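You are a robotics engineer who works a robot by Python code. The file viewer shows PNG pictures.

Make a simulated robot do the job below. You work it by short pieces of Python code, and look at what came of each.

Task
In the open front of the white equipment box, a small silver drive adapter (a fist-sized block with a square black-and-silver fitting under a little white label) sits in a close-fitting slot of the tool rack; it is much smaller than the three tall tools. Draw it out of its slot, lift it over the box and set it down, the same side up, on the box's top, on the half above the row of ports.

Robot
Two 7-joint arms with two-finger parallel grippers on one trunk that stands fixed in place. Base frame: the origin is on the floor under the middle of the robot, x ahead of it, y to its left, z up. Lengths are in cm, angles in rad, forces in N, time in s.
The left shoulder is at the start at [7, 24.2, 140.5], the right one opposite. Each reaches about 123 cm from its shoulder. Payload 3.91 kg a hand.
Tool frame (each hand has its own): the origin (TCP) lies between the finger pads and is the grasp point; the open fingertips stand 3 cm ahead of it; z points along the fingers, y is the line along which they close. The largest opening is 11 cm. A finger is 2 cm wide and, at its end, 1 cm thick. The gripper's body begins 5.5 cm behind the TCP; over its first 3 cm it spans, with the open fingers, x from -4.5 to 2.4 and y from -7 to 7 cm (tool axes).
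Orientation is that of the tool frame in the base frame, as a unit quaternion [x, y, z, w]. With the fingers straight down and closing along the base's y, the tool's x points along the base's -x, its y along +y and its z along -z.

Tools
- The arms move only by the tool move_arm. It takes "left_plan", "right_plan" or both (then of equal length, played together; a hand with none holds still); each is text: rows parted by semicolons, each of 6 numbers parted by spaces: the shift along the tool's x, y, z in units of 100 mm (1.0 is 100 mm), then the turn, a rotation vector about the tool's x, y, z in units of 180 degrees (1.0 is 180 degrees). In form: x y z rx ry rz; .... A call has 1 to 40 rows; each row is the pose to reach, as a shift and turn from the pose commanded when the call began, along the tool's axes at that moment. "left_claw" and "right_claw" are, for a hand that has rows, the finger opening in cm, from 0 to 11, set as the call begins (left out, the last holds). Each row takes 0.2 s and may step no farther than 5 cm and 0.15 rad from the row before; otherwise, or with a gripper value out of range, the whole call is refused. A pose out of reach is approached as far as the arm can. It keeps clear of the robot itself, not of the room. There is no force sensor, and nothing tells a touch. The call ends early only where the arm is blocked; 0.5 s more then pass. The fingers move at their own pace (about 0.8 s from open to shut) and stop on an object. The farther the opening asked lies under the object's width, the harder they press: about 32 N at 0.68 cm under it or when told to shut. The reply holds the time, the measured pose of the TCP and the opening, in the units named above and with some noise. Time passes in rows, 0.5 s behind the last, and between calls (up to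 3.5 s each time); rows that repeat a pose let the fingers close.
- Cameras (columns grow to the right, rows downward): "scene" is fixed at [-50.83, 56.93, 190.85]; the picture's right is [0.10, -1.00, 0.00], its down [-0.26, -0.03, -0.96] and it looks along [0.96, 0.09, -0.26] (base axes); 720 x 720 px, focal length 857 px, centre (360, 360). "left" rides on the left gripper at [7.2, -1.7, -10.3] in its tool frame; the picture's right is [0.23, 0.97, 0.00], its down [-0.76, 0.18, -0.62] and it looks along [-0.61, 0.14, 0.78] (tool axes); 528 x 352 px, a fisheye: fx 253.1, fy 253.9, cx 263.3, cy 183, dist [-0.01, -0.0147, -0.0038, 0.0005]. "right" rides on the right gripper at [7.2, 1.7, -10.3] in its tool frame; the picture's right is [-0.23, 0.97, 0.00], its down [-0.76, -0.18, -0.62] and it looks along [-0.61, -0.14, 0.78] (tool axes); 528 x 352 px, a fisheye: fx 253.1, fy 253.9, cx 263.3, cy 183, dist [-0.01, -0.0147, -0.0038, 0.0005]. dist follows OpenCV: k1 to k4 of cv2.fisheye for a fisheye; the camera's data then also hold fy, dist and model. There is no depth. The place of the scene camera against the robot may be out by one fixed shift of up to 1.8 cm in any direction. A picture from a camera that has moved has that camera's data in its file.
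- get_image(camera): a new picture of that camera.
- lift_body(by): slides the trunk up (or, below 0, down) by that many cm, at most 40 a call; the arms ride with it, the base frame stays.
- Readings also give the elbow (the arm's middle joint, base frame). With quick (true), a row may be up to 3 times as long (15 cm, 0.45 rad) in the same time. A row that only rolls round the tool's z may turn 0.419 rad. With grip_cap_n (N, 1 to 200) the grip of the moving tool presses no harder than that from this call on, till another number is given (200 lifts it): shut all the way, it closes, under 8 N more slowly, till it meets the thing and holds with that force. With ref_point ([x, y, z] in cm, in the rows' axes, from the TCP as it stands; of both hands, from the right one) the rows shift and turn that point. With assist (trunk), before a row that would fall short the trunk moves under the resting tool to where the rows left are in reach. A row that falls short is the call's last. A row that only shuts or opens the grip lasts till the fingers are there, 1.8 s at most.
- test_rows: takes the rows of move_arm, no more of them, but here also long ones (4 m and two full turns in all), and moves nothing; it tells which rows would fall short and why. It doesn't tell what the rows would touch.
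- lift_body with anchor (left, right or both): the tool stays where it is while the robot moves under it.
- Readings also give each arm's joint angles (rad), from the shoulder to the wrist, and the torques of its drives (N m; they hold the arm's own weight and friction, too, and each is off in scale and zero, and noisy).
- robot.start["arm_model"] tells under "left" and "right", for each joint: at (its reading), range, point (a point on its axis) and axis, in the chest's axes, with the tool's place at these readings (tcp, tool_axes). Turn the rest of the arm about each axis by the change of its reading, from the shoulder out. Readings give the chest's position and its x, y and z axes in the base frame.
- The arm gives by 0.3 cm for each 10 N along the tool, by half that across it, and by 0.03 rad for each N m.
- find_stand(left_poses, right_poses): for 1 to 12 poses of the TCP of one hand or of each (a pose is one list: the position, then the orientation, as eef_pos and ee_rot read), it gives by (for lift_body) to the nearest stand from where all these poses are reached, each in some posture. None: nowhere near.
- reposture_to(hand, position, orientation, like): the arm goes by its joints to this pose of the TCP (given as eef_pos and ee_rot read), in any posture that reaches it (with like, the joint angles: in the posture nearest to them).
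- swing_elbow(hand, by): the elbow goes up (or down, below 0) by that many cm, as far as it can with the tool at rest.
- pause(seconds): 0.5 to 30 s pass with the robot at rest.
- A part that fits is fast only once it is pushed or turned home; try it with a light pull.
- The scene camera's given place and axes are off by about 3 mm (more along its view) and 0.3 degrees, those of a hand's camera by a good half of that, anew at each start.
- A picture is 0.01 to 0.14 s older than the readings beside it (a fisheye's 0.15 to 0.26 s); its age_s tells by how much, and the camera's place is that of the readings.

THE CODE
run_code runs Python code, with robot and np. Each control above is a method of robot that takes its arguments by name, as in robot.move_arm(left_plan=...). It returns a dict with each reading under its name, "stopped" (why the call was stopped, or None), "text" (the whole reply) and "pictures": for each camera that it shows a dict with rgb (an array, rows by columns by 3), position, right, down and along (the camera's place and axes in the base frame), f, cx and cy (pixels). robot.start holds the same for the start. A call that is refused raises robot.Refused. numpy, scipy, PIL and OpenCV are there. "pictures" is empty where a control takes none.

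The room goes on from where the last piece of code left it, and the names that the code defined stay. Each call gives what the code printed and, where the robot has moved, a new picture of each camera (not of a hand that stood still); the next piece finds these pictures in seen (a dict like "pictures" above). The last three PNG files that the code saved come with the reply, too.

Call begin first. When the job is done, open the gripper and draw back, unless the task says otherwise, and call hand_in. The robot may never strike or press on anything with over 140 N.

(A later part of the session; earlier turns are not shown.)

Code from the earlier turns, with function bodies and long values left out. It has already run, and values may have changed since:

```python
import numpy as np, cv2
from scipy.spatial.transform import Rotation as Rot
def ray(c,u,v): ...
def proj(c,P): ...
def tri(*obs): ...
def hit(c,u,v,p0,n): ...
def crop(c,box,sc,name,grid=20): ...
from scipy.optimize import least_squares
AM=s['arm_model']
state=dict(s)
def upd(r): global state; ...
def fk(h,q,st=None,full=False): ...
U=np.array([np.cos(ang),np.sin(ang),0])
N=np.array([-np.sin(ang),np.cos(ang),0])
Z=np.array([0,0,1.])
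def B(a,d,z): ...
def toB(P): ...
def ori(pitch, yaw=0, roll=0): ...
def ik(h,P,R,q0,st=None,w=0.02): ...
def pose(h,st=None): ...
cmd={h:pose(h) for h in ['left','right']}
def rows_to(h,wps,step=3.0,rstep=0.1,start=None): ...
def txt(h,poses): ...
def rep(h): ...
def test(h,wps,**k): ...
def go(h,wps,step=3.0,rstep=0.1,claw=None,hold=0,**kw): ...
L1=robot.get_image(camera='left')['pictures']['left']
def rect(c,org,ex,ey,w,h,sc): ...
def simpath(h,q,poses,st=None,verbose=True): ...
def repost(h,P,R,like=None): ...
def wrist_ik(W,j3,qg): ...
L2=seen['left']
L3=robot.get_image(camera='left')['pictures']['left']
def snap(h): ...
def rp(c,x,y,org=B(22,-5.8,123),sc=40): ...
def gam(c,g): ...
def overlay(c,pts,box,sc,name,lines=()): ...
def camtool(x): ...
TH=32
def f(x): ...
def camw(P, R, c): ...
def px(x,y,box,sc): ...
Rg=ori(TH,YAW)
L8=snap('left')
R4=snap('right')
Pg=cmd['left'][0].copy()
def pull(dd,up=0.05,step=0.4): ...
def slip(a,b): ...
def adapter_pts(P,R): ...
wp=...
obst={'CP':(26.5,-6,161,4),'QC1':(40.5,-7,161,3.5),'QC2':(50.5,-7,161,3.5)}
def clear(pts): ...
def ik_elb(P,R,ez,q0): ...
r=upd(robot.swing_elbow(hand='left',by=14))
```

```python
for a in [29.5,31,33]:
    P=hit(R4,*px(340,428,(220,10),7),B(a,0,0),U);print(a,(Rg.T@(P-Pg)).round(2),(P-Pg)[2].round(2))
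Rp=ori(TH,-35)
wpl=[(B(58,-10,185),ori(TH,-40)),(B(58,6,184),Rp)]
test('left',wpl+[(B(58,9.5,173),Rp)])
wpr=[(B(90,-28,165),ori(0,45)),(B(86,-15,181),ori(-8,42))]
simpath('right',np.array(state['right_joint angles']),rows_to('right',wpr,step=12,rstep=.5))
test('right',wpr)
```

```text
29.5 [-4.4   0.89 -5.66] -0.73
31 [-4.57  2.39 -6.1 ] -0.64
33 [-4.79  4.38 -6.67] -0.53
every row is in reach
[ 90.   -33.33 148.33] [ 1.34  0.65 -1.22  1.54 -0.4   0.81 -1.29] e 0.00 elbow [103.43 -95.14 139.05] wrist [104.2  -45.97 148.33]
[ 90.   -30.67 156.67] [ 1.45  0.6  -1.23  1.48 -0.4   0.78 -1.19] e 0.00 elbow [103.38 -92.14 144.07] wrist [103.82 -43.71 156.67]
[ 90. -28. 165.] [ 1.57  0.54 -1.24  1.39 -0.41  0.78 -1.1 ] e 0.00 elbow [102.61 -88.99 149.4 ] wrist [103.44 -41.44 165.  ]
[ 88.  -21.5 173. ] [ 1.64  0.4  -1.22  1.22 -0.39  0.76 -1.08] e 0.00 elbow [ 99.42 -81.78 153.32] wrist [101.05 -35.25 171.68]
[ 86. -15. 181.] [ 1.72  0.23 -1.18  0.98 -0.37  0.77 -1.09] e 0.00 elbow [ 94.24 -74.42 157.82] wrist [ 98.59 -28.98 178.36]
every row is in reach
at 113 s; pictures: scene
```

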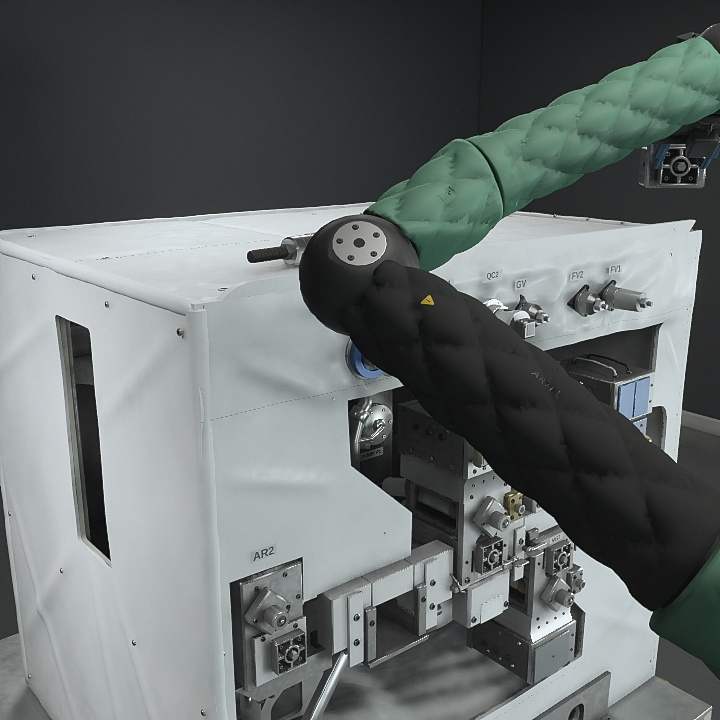

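```python
r=go('left',wpl[:1],step=1.5,rstep=.04)
L14=snap('left')
r=go('left',wpl[1:],step=1.5,rstep=.04)
go('right',wpr,step=4)
L15=snap('left');R9=snap('right');slip(L8,L15)
crop(gam(L15,2.5),(0,0,528,260),3,'a.png');crop(gam(R9,1.5),(100,0,428,220),4,'b.png');crop(gam(L14,2.5),(0,0,528,260),3,'c.png')
```

```text
left pos [ 80.7   37.68 184.98] box [ 58.1   -9.73 184.98] err [ 0.26  0.12 -0.02] rot err [ 0.07  0.21 -0.29] grip 5.04 
  q [2.407, 0.965, -1.747, 1.705, 1.37, -1.307, -2.32] tq [43.53, -27.37, 22.96, -10.75, -2.29, 1.16, 0.24] elbow [30.09, 66.37, 172.78] [  2.19 -25.82 172.78] stopped None
left pos [ 91.98  48.8  184.2 ] box [ 58.05   6.11 184.2 ] err [0.11 0.04 0.2 ] rot err [-0.2   0.12 -0.06] grip 0.01 
  q [2.314, 0.915, -1.784, 1.393, 1.346, -1.194, -2.485] tq [43.93, -24.92, 18.68, -7.48, -1.15, 0.36, 0.24] elbow [33.88, 64.89, 171.9] [  5.9  -24.14 171.9 ] stopped None
right pos [ 96.46  13.86 181.21] box [ 86.15 -15.14 181.21] err [ 0.01 -0.2   0.21] rot err [-0.09 -0.34  0.24] grip 11.02 
  q [1.724, 0.267, -1.173, 1.054, -0.386, 0.749, -1.068] tq [52.37, 0.54, 14.12, 0.66, 0.75, -0.66, -0.36] elbow [59.25, -35.17, 158.02] [ 95.14 -76.03 158.02] stopped None
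[('label', -8.0, 5.25, 0.64), ('scrL', 1.25, 3.75, 0.47), ('scrR', 10.25, 12.0, 0.37), ('ring', -7.25, 12.0, 0.09)]
at 125 s; pictures: scene, right, left, a.png, b.png, c.png
```

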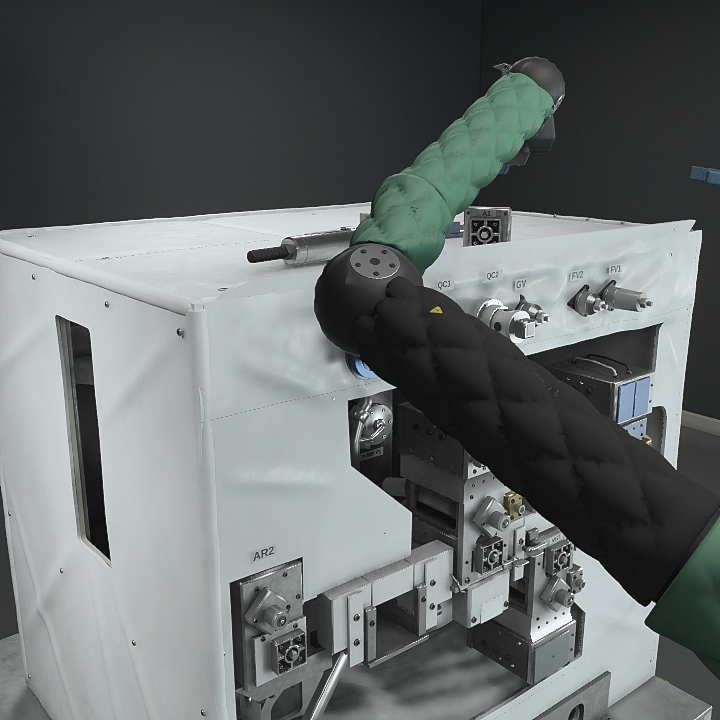

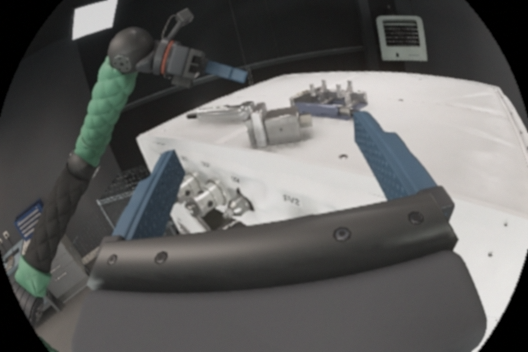

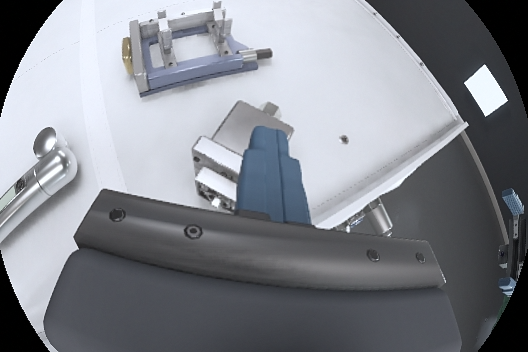

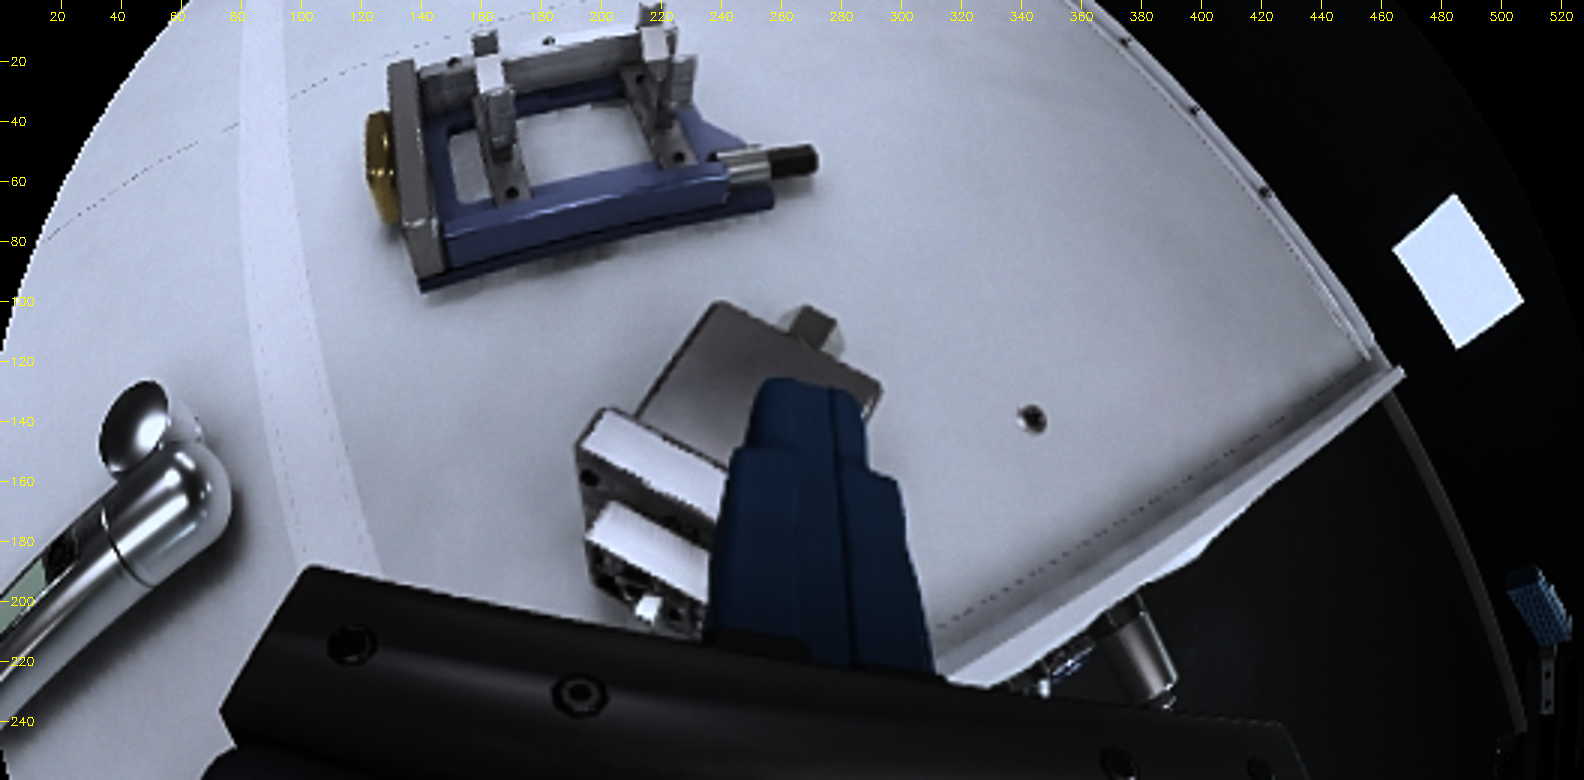

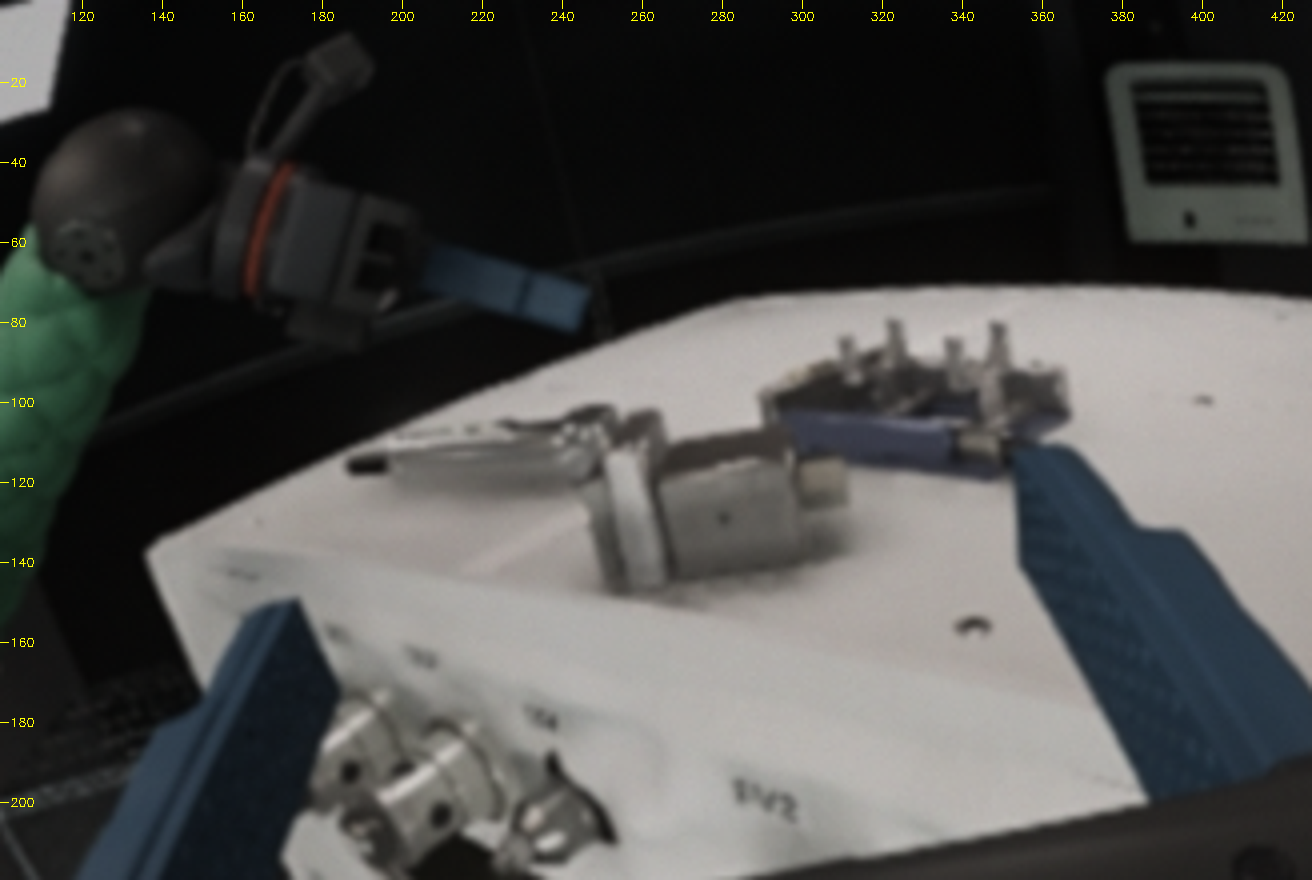

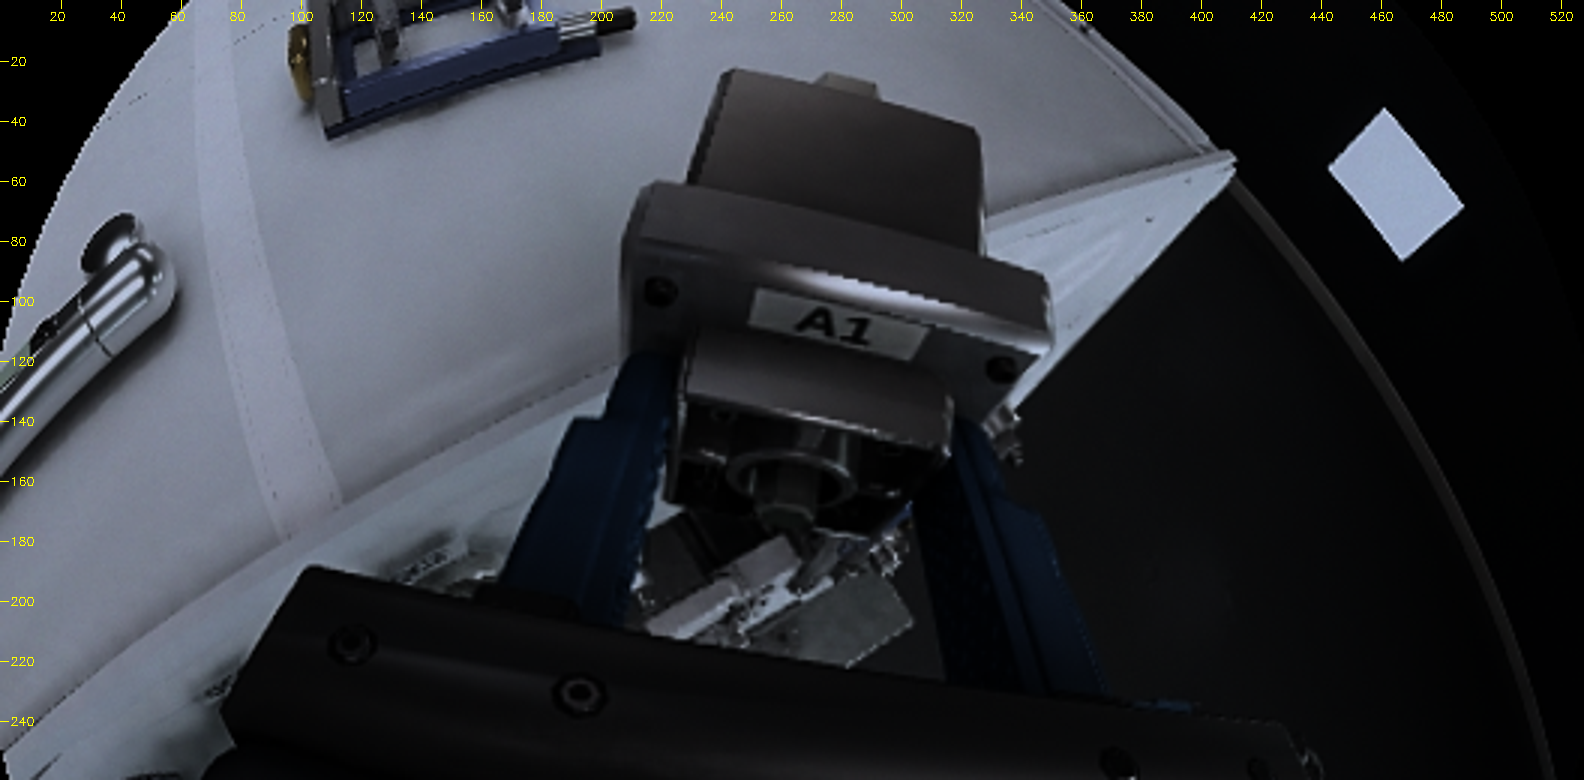

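```python
slip(L8,L14)
go('left',[cmd['left']],claw=11,hold=4)
L16=snap('left')
for n,o in {'screwR':[(L1,100.5,68.5),(L15,343.5,139),(R9,342.5,156)],'screwR L only':[(L1,100.5,68.5),(L15,343.5,139)],'fixture FL now':[(L14,108.5,46),(L15,140,97)],'fixture FR now':[(L14,199.5,18),(L15,257,69)],'fixture FL all':[(L14,108.5,46),(L15,140,97),(L1,210,126),(L2,286,118.5),(L3,269,41)],'fixture FR all':[(L14,199.5,18),(L15,257,69),(L1,141,119),(L2,338,129),(L3,336.5,57.5)]}.items():
    P,e=tri(*o);print(n,toB(P),e)
crop(gam(L16,2),(150,60,380,230),6,'a.png',10)
S1=robot.get_image(camera='scene')['pictures']['scene'];crop(S1,(420,180,560,270),8,'b.png',10)
```

```text
[('label', 0.0, -0.25, 0.91), ('scrL', 0.25, -0.5, 0.95), ('scrR', -0.5, -1.0, 0.69), ('ring', 0.25, -0.5, 0.72)]
left pos [ 92.04  48.67 184.1 ] box [ 58.18   6.06 184.1 ] err [ 0.17 -0.09  0.1 ] rot err [-0.31  0.27 -0.12] grip 10.98 
  q [2.321, 0.913, -1.796, 1.4, 1.349, -1.192, -2.477] tq [43.67, -25.41, 17.87, -6.31, -0.84, 0.47, 0.17] elbow [33.9, 64.83, 172.49] [  5.96 -24.17 172.49] stopped None
screwR [ 76.52   9.77 168.4 ] [0.26, 0.25, 0.06]
screwR L only [ 77.91  10.43 166.83] [0.0, 0.0]
fixture FL now [ 53.36  26.68 168.59] [0.06, 0.06]
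fixture FR now [ 70.72  25.34 168.19] [0.01, 0.01]
fixture FL all [ 53.42  25.97 169.21] [0.1, 0.18, 0.12, 0.19, 0.04]
fixture FR all [ 69.99  24.15 169.42] [0.29, 0.19, 0.14, 0.11, 0.13]
at 128 s; pictures: scene, left, a.png, b.png
```

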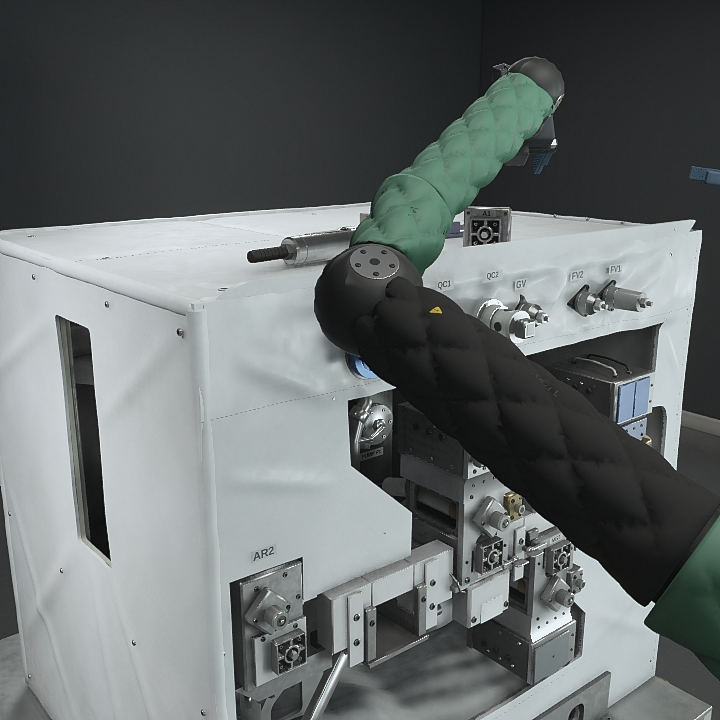

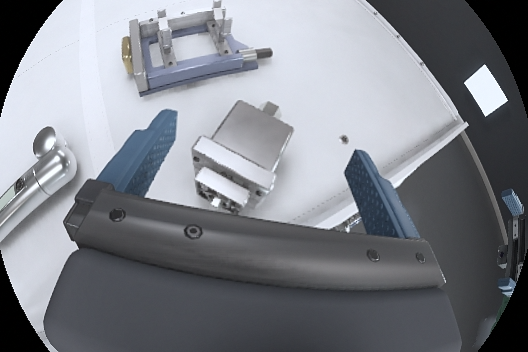

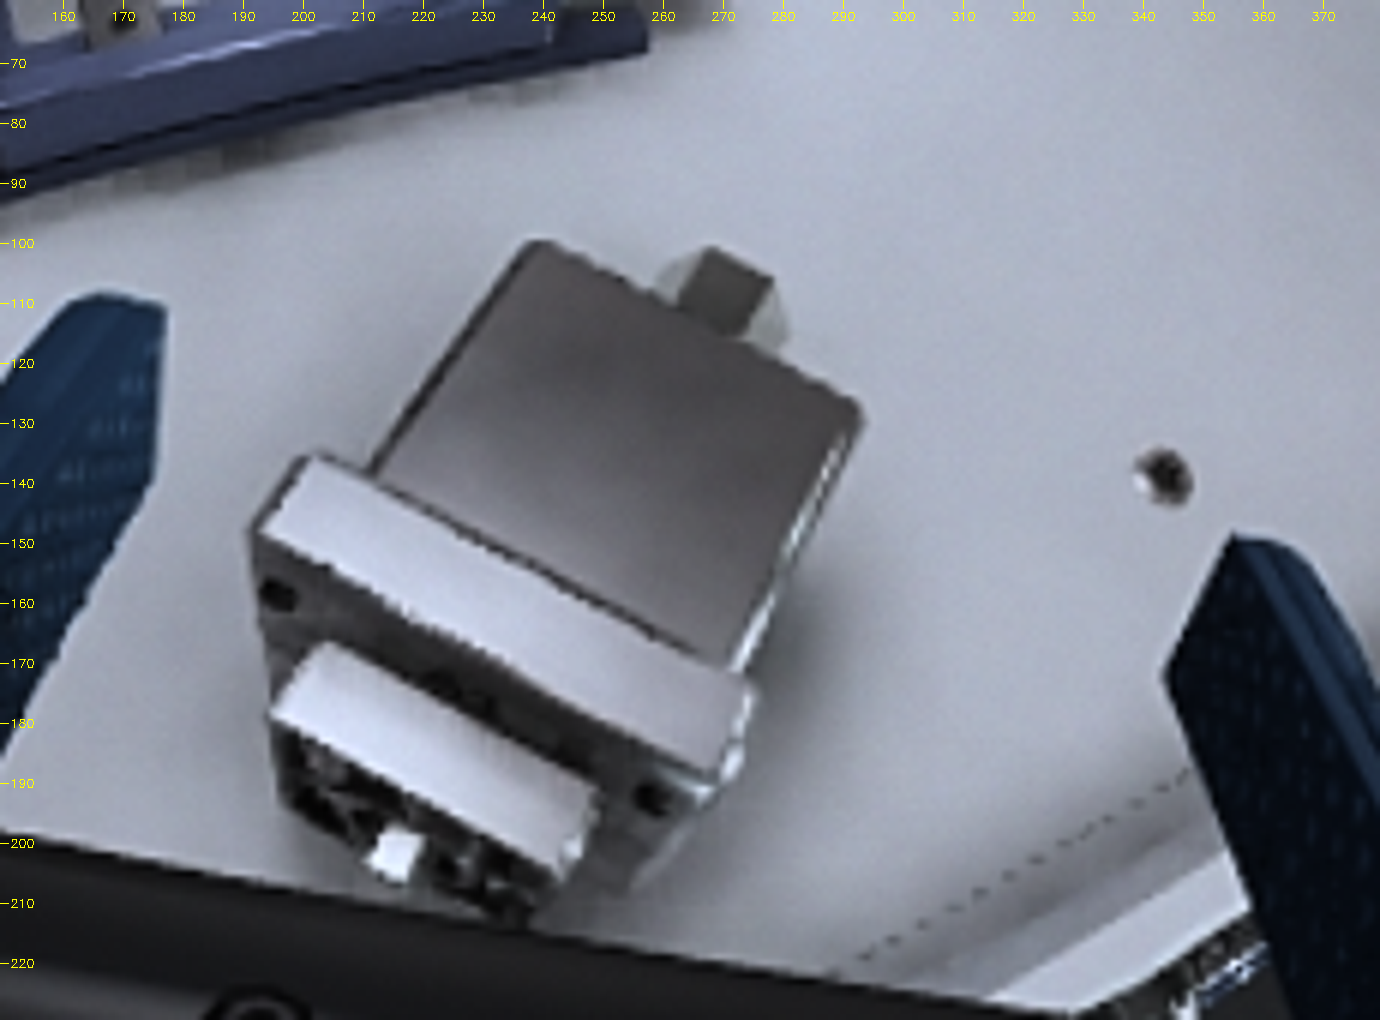

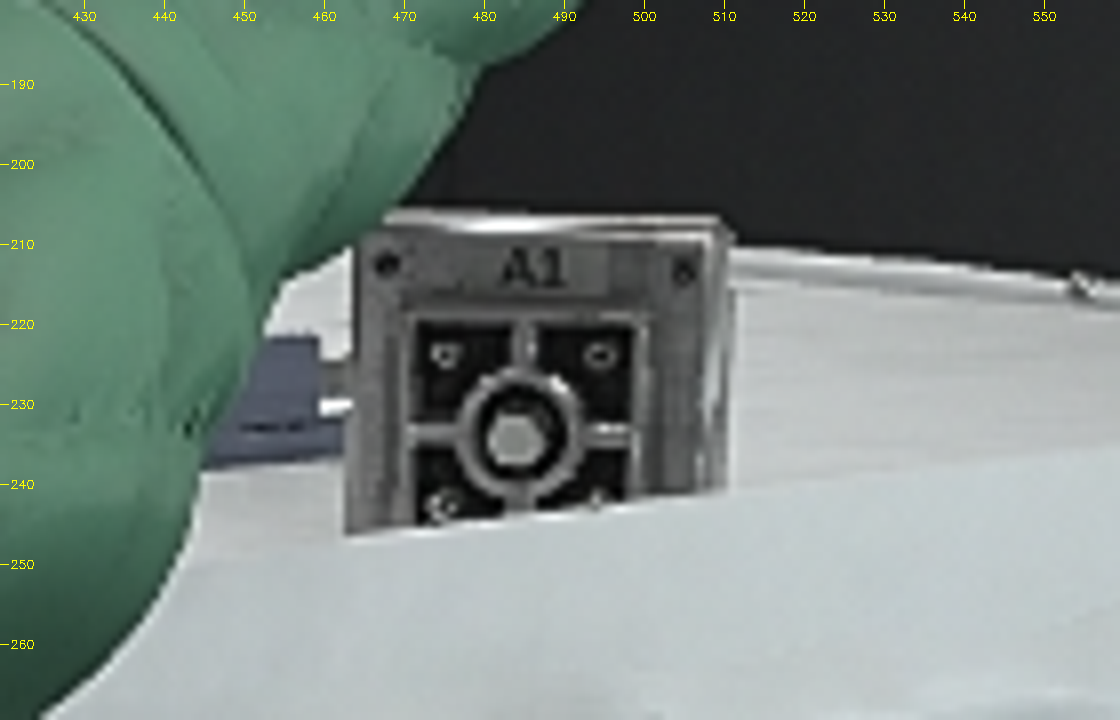

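```python
mod=[((-3.12,0,6.2),(277,594)),((3.12,0,6.2),(652,798)),((-2.45,0,5.27),(327,641)),((-2.45,-1.4,5.27),(270,712)),((2.45,0,5.27),(600,792)),((2.45,-1.4,5.27),(560,880)),((-3.75,1.8,6.9),(308,452)),((3.75,1.8,6.9),(755,685)),((-3.25,8.2,4.95),(533,237)),((3.25,8.2,4.95),(866,408))]
def aframe(x):
    Q=Rot.from_rotvec(Z*x[3]).as_matrix()@np.stack([U,N,Z],1);return B(*x[:3]),Q
P,R=pose('left');cw=camw(P,R,L16)
for cam in [cw,L16]:
    def f(x):
        o,Q=aframe(x);return np.concatenate([proj(cam,o+Q@np.array(m))-px(*p,(150,60),6) for m,p in mod])
    r=least_squares(f,[58,8,168.7,-.9]);print(r.x.round(2),np.degrees(r.x[3]).round(1),r.fun.round(1))
    if cam is cw: XA=r.x
o,Q=aframe(XA)
print('scene residual',proj(S1,[o+Q@np.array(m) for m,p in mod[:2]]),px(386,264,(420,180),8),px(684,271,(420,180),8))
cen=o+Q@np.array([0,4.6,0]);print(toB(cen))
ya=np.degrees(XA[3])
for th in [55,65,75]:
    q=np.array(state['left_joint angles'])
    for dz in [12,3.5]:
        q,e=ik_elb(cen+Z*dz,ori(th,ya),176,q);pts=fk('left',q,full=True)[2];print(th,q.round(2),round(e,2),toB(pts[3]),clear(pts))
```

```text
[ 58.17   9.4  169.06  -0.94] -54.0 [-0.1 -0.9  1.  -0.4 -1.6 -1.1 -0.2 -0.   1.1 -0.1  0.5 -1.2 -0.8 -0.2
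  1.2  1.7 -0.6  1.2 -0.9  1.5]
[ 58.09   9.26 169.42  -0.94] -53.9 [-0.1 -0.9  1.  -0.4 -1.6 -1.1 -0.2 -0.   1.1 -0.1  0.5 -1.2 -0.8 -0.2
  1.2  1.7 -0.6  1.2 -0.9  1.4]
scene residual [[460.78463087 223.06418555]
 [498.19435202 224.1335891 ]] (467.75, 212.5) (505.0, 213.375)
[ 61.9   12.1  169.06]
55 [ 2.19  0.73 -1.75  0.96  1.73 -1.4  -2.99] 3.11 [ 17.2  -23.02 172.93] {'CP': 16.4, 'QC1': 20.0, 'QC2': 24.5, 'face': 15.4}
55 [ 2.24  0.78 -1.99  1.09  1.86 -1.23 -2.99] 1.88 [ 14.03 -23.02 172.82] {'CP': 14.6, 'QC1': 17.1, 'QC2': 20.7, 'face': 11.4}
65 [ 2.15  0.68 -1.66  0.87  1.69 -1.59 -2.99] 4.56 [ 20.45 -23.04 172.63] {'CP': 16.1, 'QC1': 19.1, 'QC2': 23.6, 'face': 15.6}
65 [ 2.17  0.73 -1.87  0.99  1.81 -1.45 -2.99] 2.99 [ 17.39 -22.44 171.72] {'CP': 13.9, 'QC1': 16.3, 'QC2': 20.1, 'face': 11.4}
75 [ 2.12  0.63 -1.61  0.79  1.66 -1.76 -2.99] 6.18 [ 23.36 -23.32 172.52] {'CP': 16.2, 'QC1': 18.3, 'QC2': 22.6, 'face': 15.6}
75 [ 2.12  0.68 -1.77  0.9   1.76 -1.65 -2.99] 4.29 [ 20.71 -22.24 170.88] {'CP': 13.4, 'QC1': 15.2, 'QC2': 19.0, 'face': 11.2}
at 128 s; pictures: none, as the robot has not moved
```

```python
G=o+Q@np.array([0,4.8,4.2]);RG=ori(68,ya,180)
q=np.array(state['left_joint angles']);q[6]=0
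for P in [G-RG[:,2]*10,G,G+Z*2]:
    q,e=ik_elb(P,RG,174,q);pts=fk('left',q,full=True)[2];print(toB(P),q.round(2),round(e,2),toB(pts[3]),toB(pts[5]),clear(pts))
Ph=G-RG[:,2]*10
print('direction check')
for sgn in [1,-1]:
    wp=[(B(56,4,188),ori(45,-42,sgn*0)),(B(56,4,188),ori(50,-46,sgn*90)),(B(56,5,187),ori(60,-50,sgn*179)),(Ph,RG)]
    simpath('left',np.array(state['left_joint angles']),rows_to('left',wp,step=12,rstep=.8))
    test('left',wp+[(G,RG)])
```

```text
[ 59.03  10.02 182.53] [ 2.16  0.63 -1.64  0.72  1.7  -1.73 -0.05] 0.0 [ 22.75 -24.   174.  ] [ 53.26   5.85 200.15] {'CP': 17.7, 'QC1': 20.4, 'QC2': 25.1, 'face': 17.0}
[ 62.06  12.22 173.26] [ 2.2   0.64 -2.    0.81  1.97 -1.5  -0.04] 0.0 [ 21.62 -23.86 174.  ] [ 56.29   8.05 190.88] {'CP': 16.1, 'QC1': 17.3, 'QC2': 20.8, 'face': 12.5}
[ 62.06  12.22 175.26] [ 2.18  0.62 -1.93  0.76  1.92 -1.55 -0.06] 0.0 [ 22.8 -24.  174. ] [ 56.29   8.05 192.88] {'CP': 16.6, 'QC1': 17.8, 'QC2': 21.5, 'face': 13.5}
direction check
[ 56.   4. 188.] [ 2.33  0.85 -1.74  1.22  1.59 -1.4  -2.74] e 0.00 elbow [  9.04 -24.43 174.55] wrist [ 47.01  -5.98 201.44]
[ 56.   4. 188.] [ 2.43  0.87 -1.9   1.36  1.57 -1.3  -2.99] e 6.81 elbow [  6.24 -25.86 176.13] wrist [ 47.83  -9.93 198.95]
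[ 56.   4. 188.] [ 2.79  0.74 -2.56  1.61  1.46 -0.82 -2.99] e 17.57 elbow [  3.34 -34.81 186.4 ] wrist [ 49.21 -15.31 190.96]
[ 56.   4. 188.] [ 2.74  0.79 -2.56  1.7   0.94 -0.62 -2.99] e 26.14 elbow [  2.98 -32.53 183.9 ] wrist [ 49.89 -15.08 183.88]
[ 56.     4.33 187.67] [ 2.68  0.62 -2.56  1.1  -0.81  1.18 -2.01] e 0.00 elbow [ 11.01 -34.14 187.58] wrist [ 47.16  -3.05 202.78]
[ 56.     4.67 187.33] [ 2.62  0.64 -2.47  1.05 -0.85  1.28 -2.55] e 0.00 elbow [ 12.05 -32.56 186.14] wrist [ 47.72  -1.84 203.15]
[ 56.   5. 187.] [ 2.41  0.73 -1.97  1.   -1.23  1.53 -2.99] e 0.00 elbow [ 13.27 -26.8  179.19] wrist [ 48.72  -1.11 203.45]
[ 59.03  10.02 182.53] [ 2.09  0.7  -1.46  0.9  -1.57  1.75 -2.99] e 3.99 elbow [ 19.78 -22.08 170.7 ] wrist [ 52.79   2.88 198.85]
left hand would fall short: row 3, 4, 5, 6, 7, 8, 9, 10, 11, 12, 13 (row 3: joint 7 at its end (1 is at the shoulder); short by 0.1 cm and 0.297 rad; another posture of the arm reaches the last pose; with assist the robot looks for a place from which the rows are in reach)
[ 56.   4. 188.] [ 2.33  0.85 -1.74  1.22  1.59 -1.4  -2.74] e 0.00 elbow [  9.04 -24.43 174.55] wrist [ 47.01  -5.98 201.44]
[ 56.   4. 188.] [ 2.33  0.83 -1.75  1.18  1.62 -1.44 -2.  ] e 0.00 elbow [  9.94 -24.63 175.15] wrist [ 47.43  -5.37 202.14]
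[ 56.   4. 188.] [ 2.33  0.82 -1.75  1.15  1.68 -1.46 -1.27] e 0.00 elbow [ 10.36 -24.72 175.4 ] wrist [ 47.21  -4.48 202.56]
[ 56.    4.5 187.5] [ 2.34  0.78 -1.79  1.08  1.72 -1.53 -0.56] e 0.00 elbow [ 12.21 -25.18 176.54] wrist [ 48.46  -3.22 203.14]
[ 56.   5. 187.] [ 2.33  0.75 -1.82  1.    1.81 -1.59  0.13] e 0.00 elbow [ 13.81 -25.39 177.07] wrist [ 48.72  -1.1  203.46]
[ 59.03  10.02 182.53] [ 2.23  0.62 -1.82  0.72  1.85 -1.67 -0.06] e 0.00 elbow [ 22.15 -25.04 176.01] wrist [ 53.26   5.85 200.15]
every row is in reach
at 128 s; pictures: scene
```

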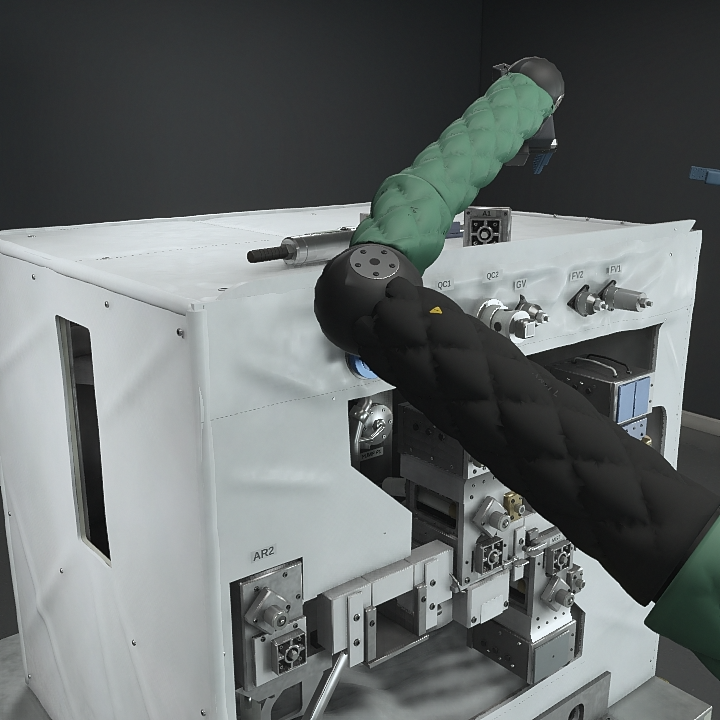

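```python
r=go('left',wp,step=2.5,rstep=.12)
L17=snap('left')
P,R=pose('left');cw=camw(P,R,L17)
box=lambda x0,x1,y0,y1,z:[o+Q@np.array(p) for p in [(x0,y0,z),(x1,y0,z),(x1,y1,z),(x0,y1,z),(x0,y0,z)]]
overlay(cw,[],(140,20,400,240),5,'a.png',[box(-3.25,3.25,1.8,8.2,4.95),box(-3.75,3.75,0,1.8,6.9),box(-2.45,2.45,-1.4,0,5.27)])
```

```text
left pos [ 95.57  50.88 182.68] box [ 59.07  10.13 182.68] err [0.11 0.04 0.15] rot err [ 0.03  0.23 -0.06] grip 10.98 
  q [2.262, 0.641, -1.833, 0.777, 1.855, -1.682, -0.035] tq [51.81, -21.12, 13.04, -5.83, -0.52, 0.13, 0.09] elbow [42.87, 53.85, 176.82] [ 20.08 -25.44 176.82] stopped None
at 135 s; pictures: scene, left, a.png
```

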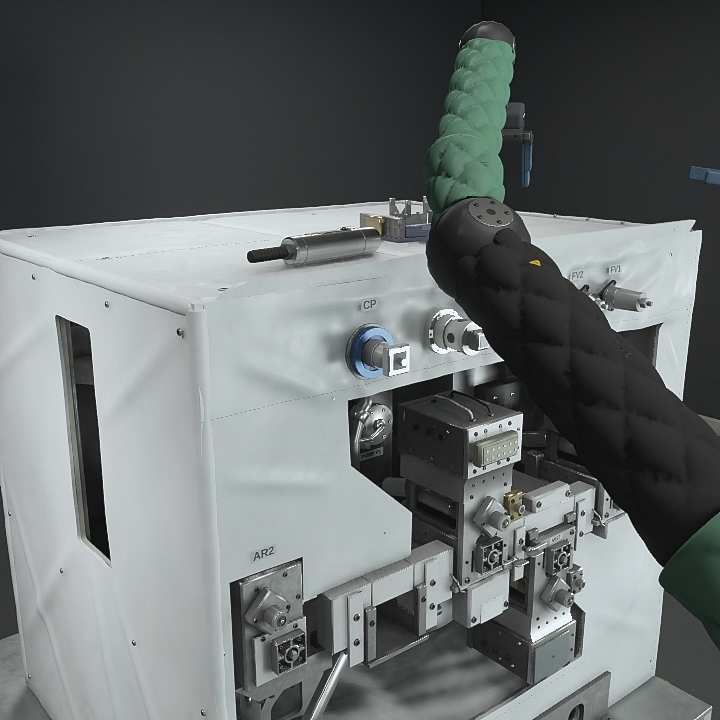

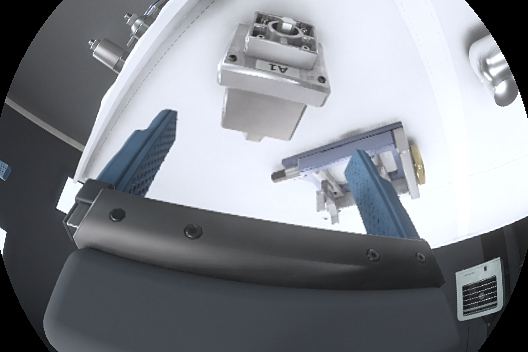

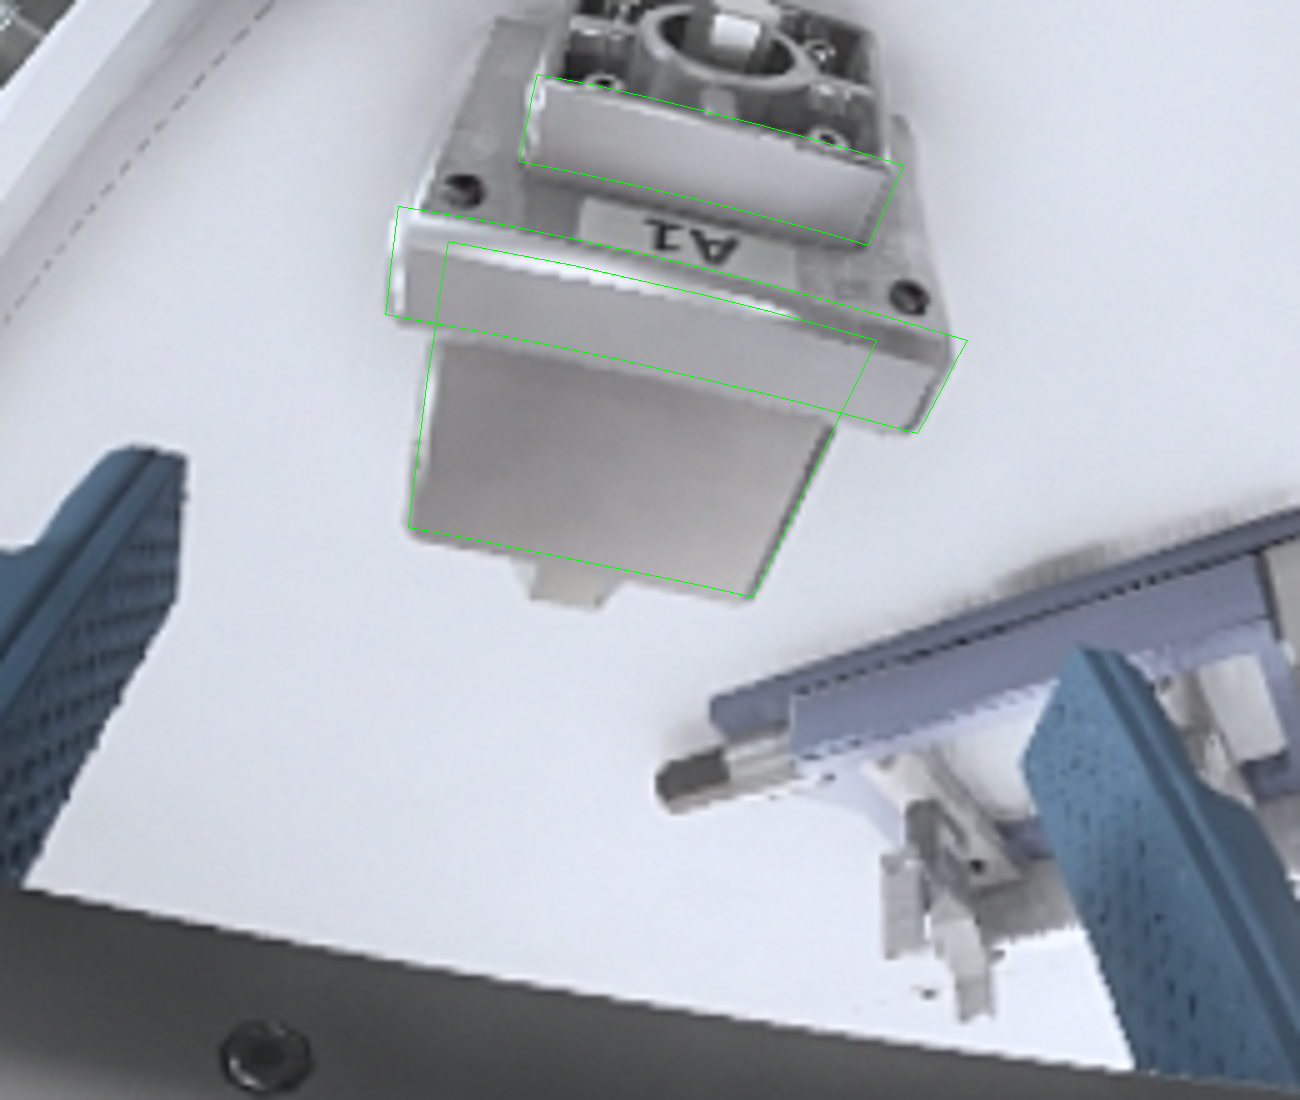

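```python
G=o+Q@np.array([0.03,4.9,4.1])
r=go('left',[(G-RG[:,2]*3,RG)],step=1.2,claw=9.5)
r=go('left',[(G,RG)],step=0.6)
L18=snap('left');R10=snap('right')
crop(gam(L18,1.5),(120,20,420,240),4,'a.png');crop(R10,(180,40,380,170),6,'b.png',10)
```

```text
left pos [ 98.29  50.19 176.15] box [ 61.47  11.59 176.15] err [ 0.15 -0.16  0.21] rot err [0.01 0.26 0.06] grip 9.46 
  q [2.192, 0.67, -1.831, 0.845, 1.841, -1.6, 0.0] tq [53.01, -19.59, 15.23, -5.3, -0.61, 0.13, 0.2] elbow [43.75, 55.04, 173.84] [ 19.85 -23.98 173.84] stopped None
left pos [ 99.34  50.18 173.19] box [ 62.21  12.33 173.19] err [0.09 0.02 0.03] rot err [0.01 0.26 0.06] grip 9.46 
  q [2.159, 0.681, -1.82, 0.867, 1.827, -1.569, 0.012] tq [54.34, -20.32, 15.31, -5.39, -0.57, 0.09, 0.11] elbow [44.39, 55.52, 172.22] [ 19.95 -23.19 172.22] stopped None
at 139 s; pictures: scene, left, a.png, b.png
```

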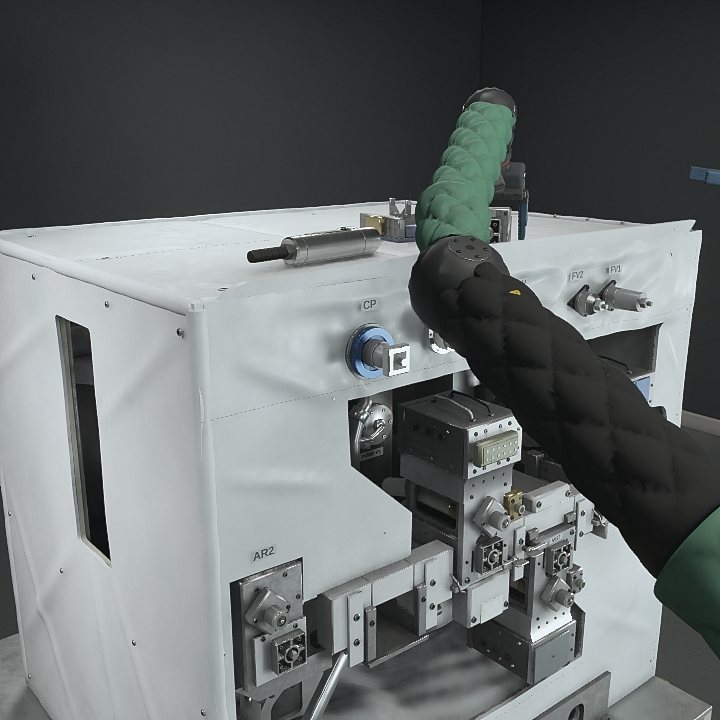

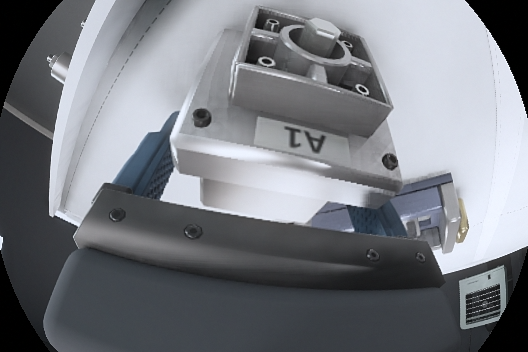

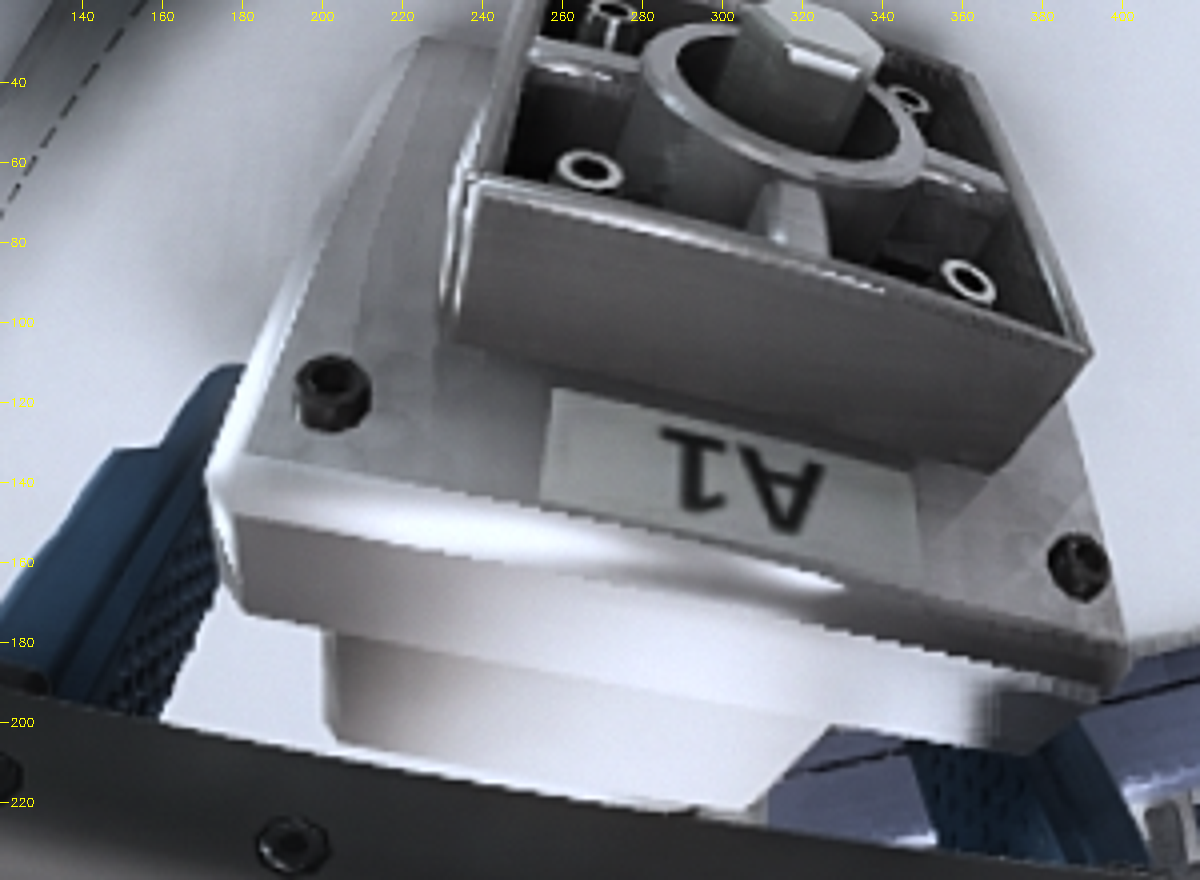

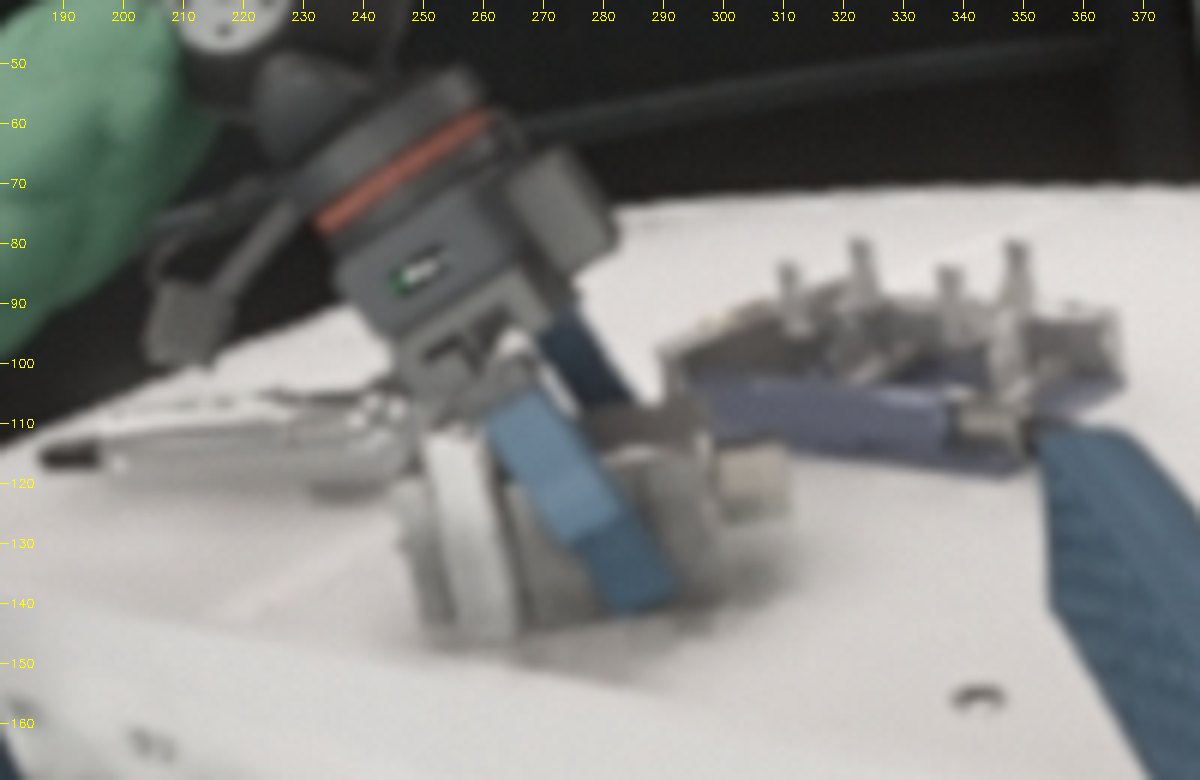

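```python
G=o+Q@np.array([0.03,5.15,4.2])
go('left',[(G,RG)],step=0.3)
go('left',[(G,RG)],claw=0,hold=7)
L19=snap('left');rep('left')
if 6.0<state['left_grip_width']<7.0:
    go('left',[(G+Z*2.0,RG)],step=0.4)
L20=snap('left');R11=snap('right')
def slip2(a,b,boxes={'label':(256,116,350,156),'scrL':(190,106,214,130),'scrR':(378,150,400,172),'ring':(280,24,352,66)}):
    out=[]
    for n,(x0,y0,x1,y1) in boxes.items():
        g=lambda c:cv2.resize(cv2.cvtColor(c['rgb'],cv2.COLOR_RGB2GRAY),None,fx=4,fy=4,interpolation=cv2.INTER_CUBIC).astype(np.float32)
        A,Bb=g(a),g(b);m=12
        res=cv2.matchTemplate(Bb[(y0-m)*4:(y1+m)*4,(x0-m)*4:(x1+m)*4],A[y0*4:y1*4,x0*4:x1*4],cv2.TM_CCOEFF_NORMED)
        _,mx,_,loc=cv2.minMaxLoc(res);out.append((n,loc[0]/4-m,loc[1]/4-m,round(mx,2)))
    print(out)
slip2(L19,L20);crop(R11,(180,40,380,170),6,'b.png',10)
```

```text
left pos [ 99.76  50.16 173.31] box [ 62.52  12.62 173.31] err [0.27 0.04 0.05] rot err [0.11 0.36 0.19] grip 9.46 
  q [2.155, 0.674, -1.819, 0.852, 1.827, -1.571, 0.003] tq [53.18, -18.93, 16.48, -5.96, -0.69, 0.32, 0.26] elbow [44.43, 55.07, 172.45] [ 20.3  -23.48 172.45] stopped None
left pos [ 99.63  50.05 173.17] box [ 62.51  12.45 173.17] err [ 0.14 -0.07 -0.09] rot err [0.12 0.14 0.08] grip 6.78 
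  q [2.169, 0.67, -1.85, 0.853, 1.85, -1.56, 0.002] tq [55.14, -19.44, 13.38, -7.49, -0.82, -0.36, -0.02] elbow [44.36, 55.11, 172.52] [ 20.22 -23.5  172.52] stopped None
left pos [ 99.62  50.05 173.17] box [ 62.5   12.44 173.17] err [ 0.13 -0.07 -0.09] rot err [0.   0.12 0.05] grip 6.78 
  q [2.169, 0.672, -1.85, 0.853, 1.85, -1.56, 0.003] tq [53.67, -21.37, 13.74, -7.08, -1.19, 0.27, 0.31] elbow [44.47, 55.21, 172.74] [ 20.23 -23.35 172.74] stopped None
left pos [ 99.59  50.08 175.2 ] box [ 62.46  12.44 175.2 ] err [ 0.1  -0.04 -0.06] rot err [0.   0.12 0.05] grip 6.78 
  q [2.178, 0.648, -1.834, 0.805, 1.847, -1.588, -0.017] tq [58.79, -20.73, 16.29, -5.02, -0.44, 0.35, 0.18] elbow [44.76, 54.11, 173.43] [ 21.22 -23.91 173.43] stopped None
[('label', 0.0, 0.0, 1.0), ('scrL', 0.0, 0.0, 1.0), ('scrR', 0.0, 0.0, 1.0), ('ring', 0.0, 0.0, 0.93)]
at 145 s; pictures: scene, left, b.png
```

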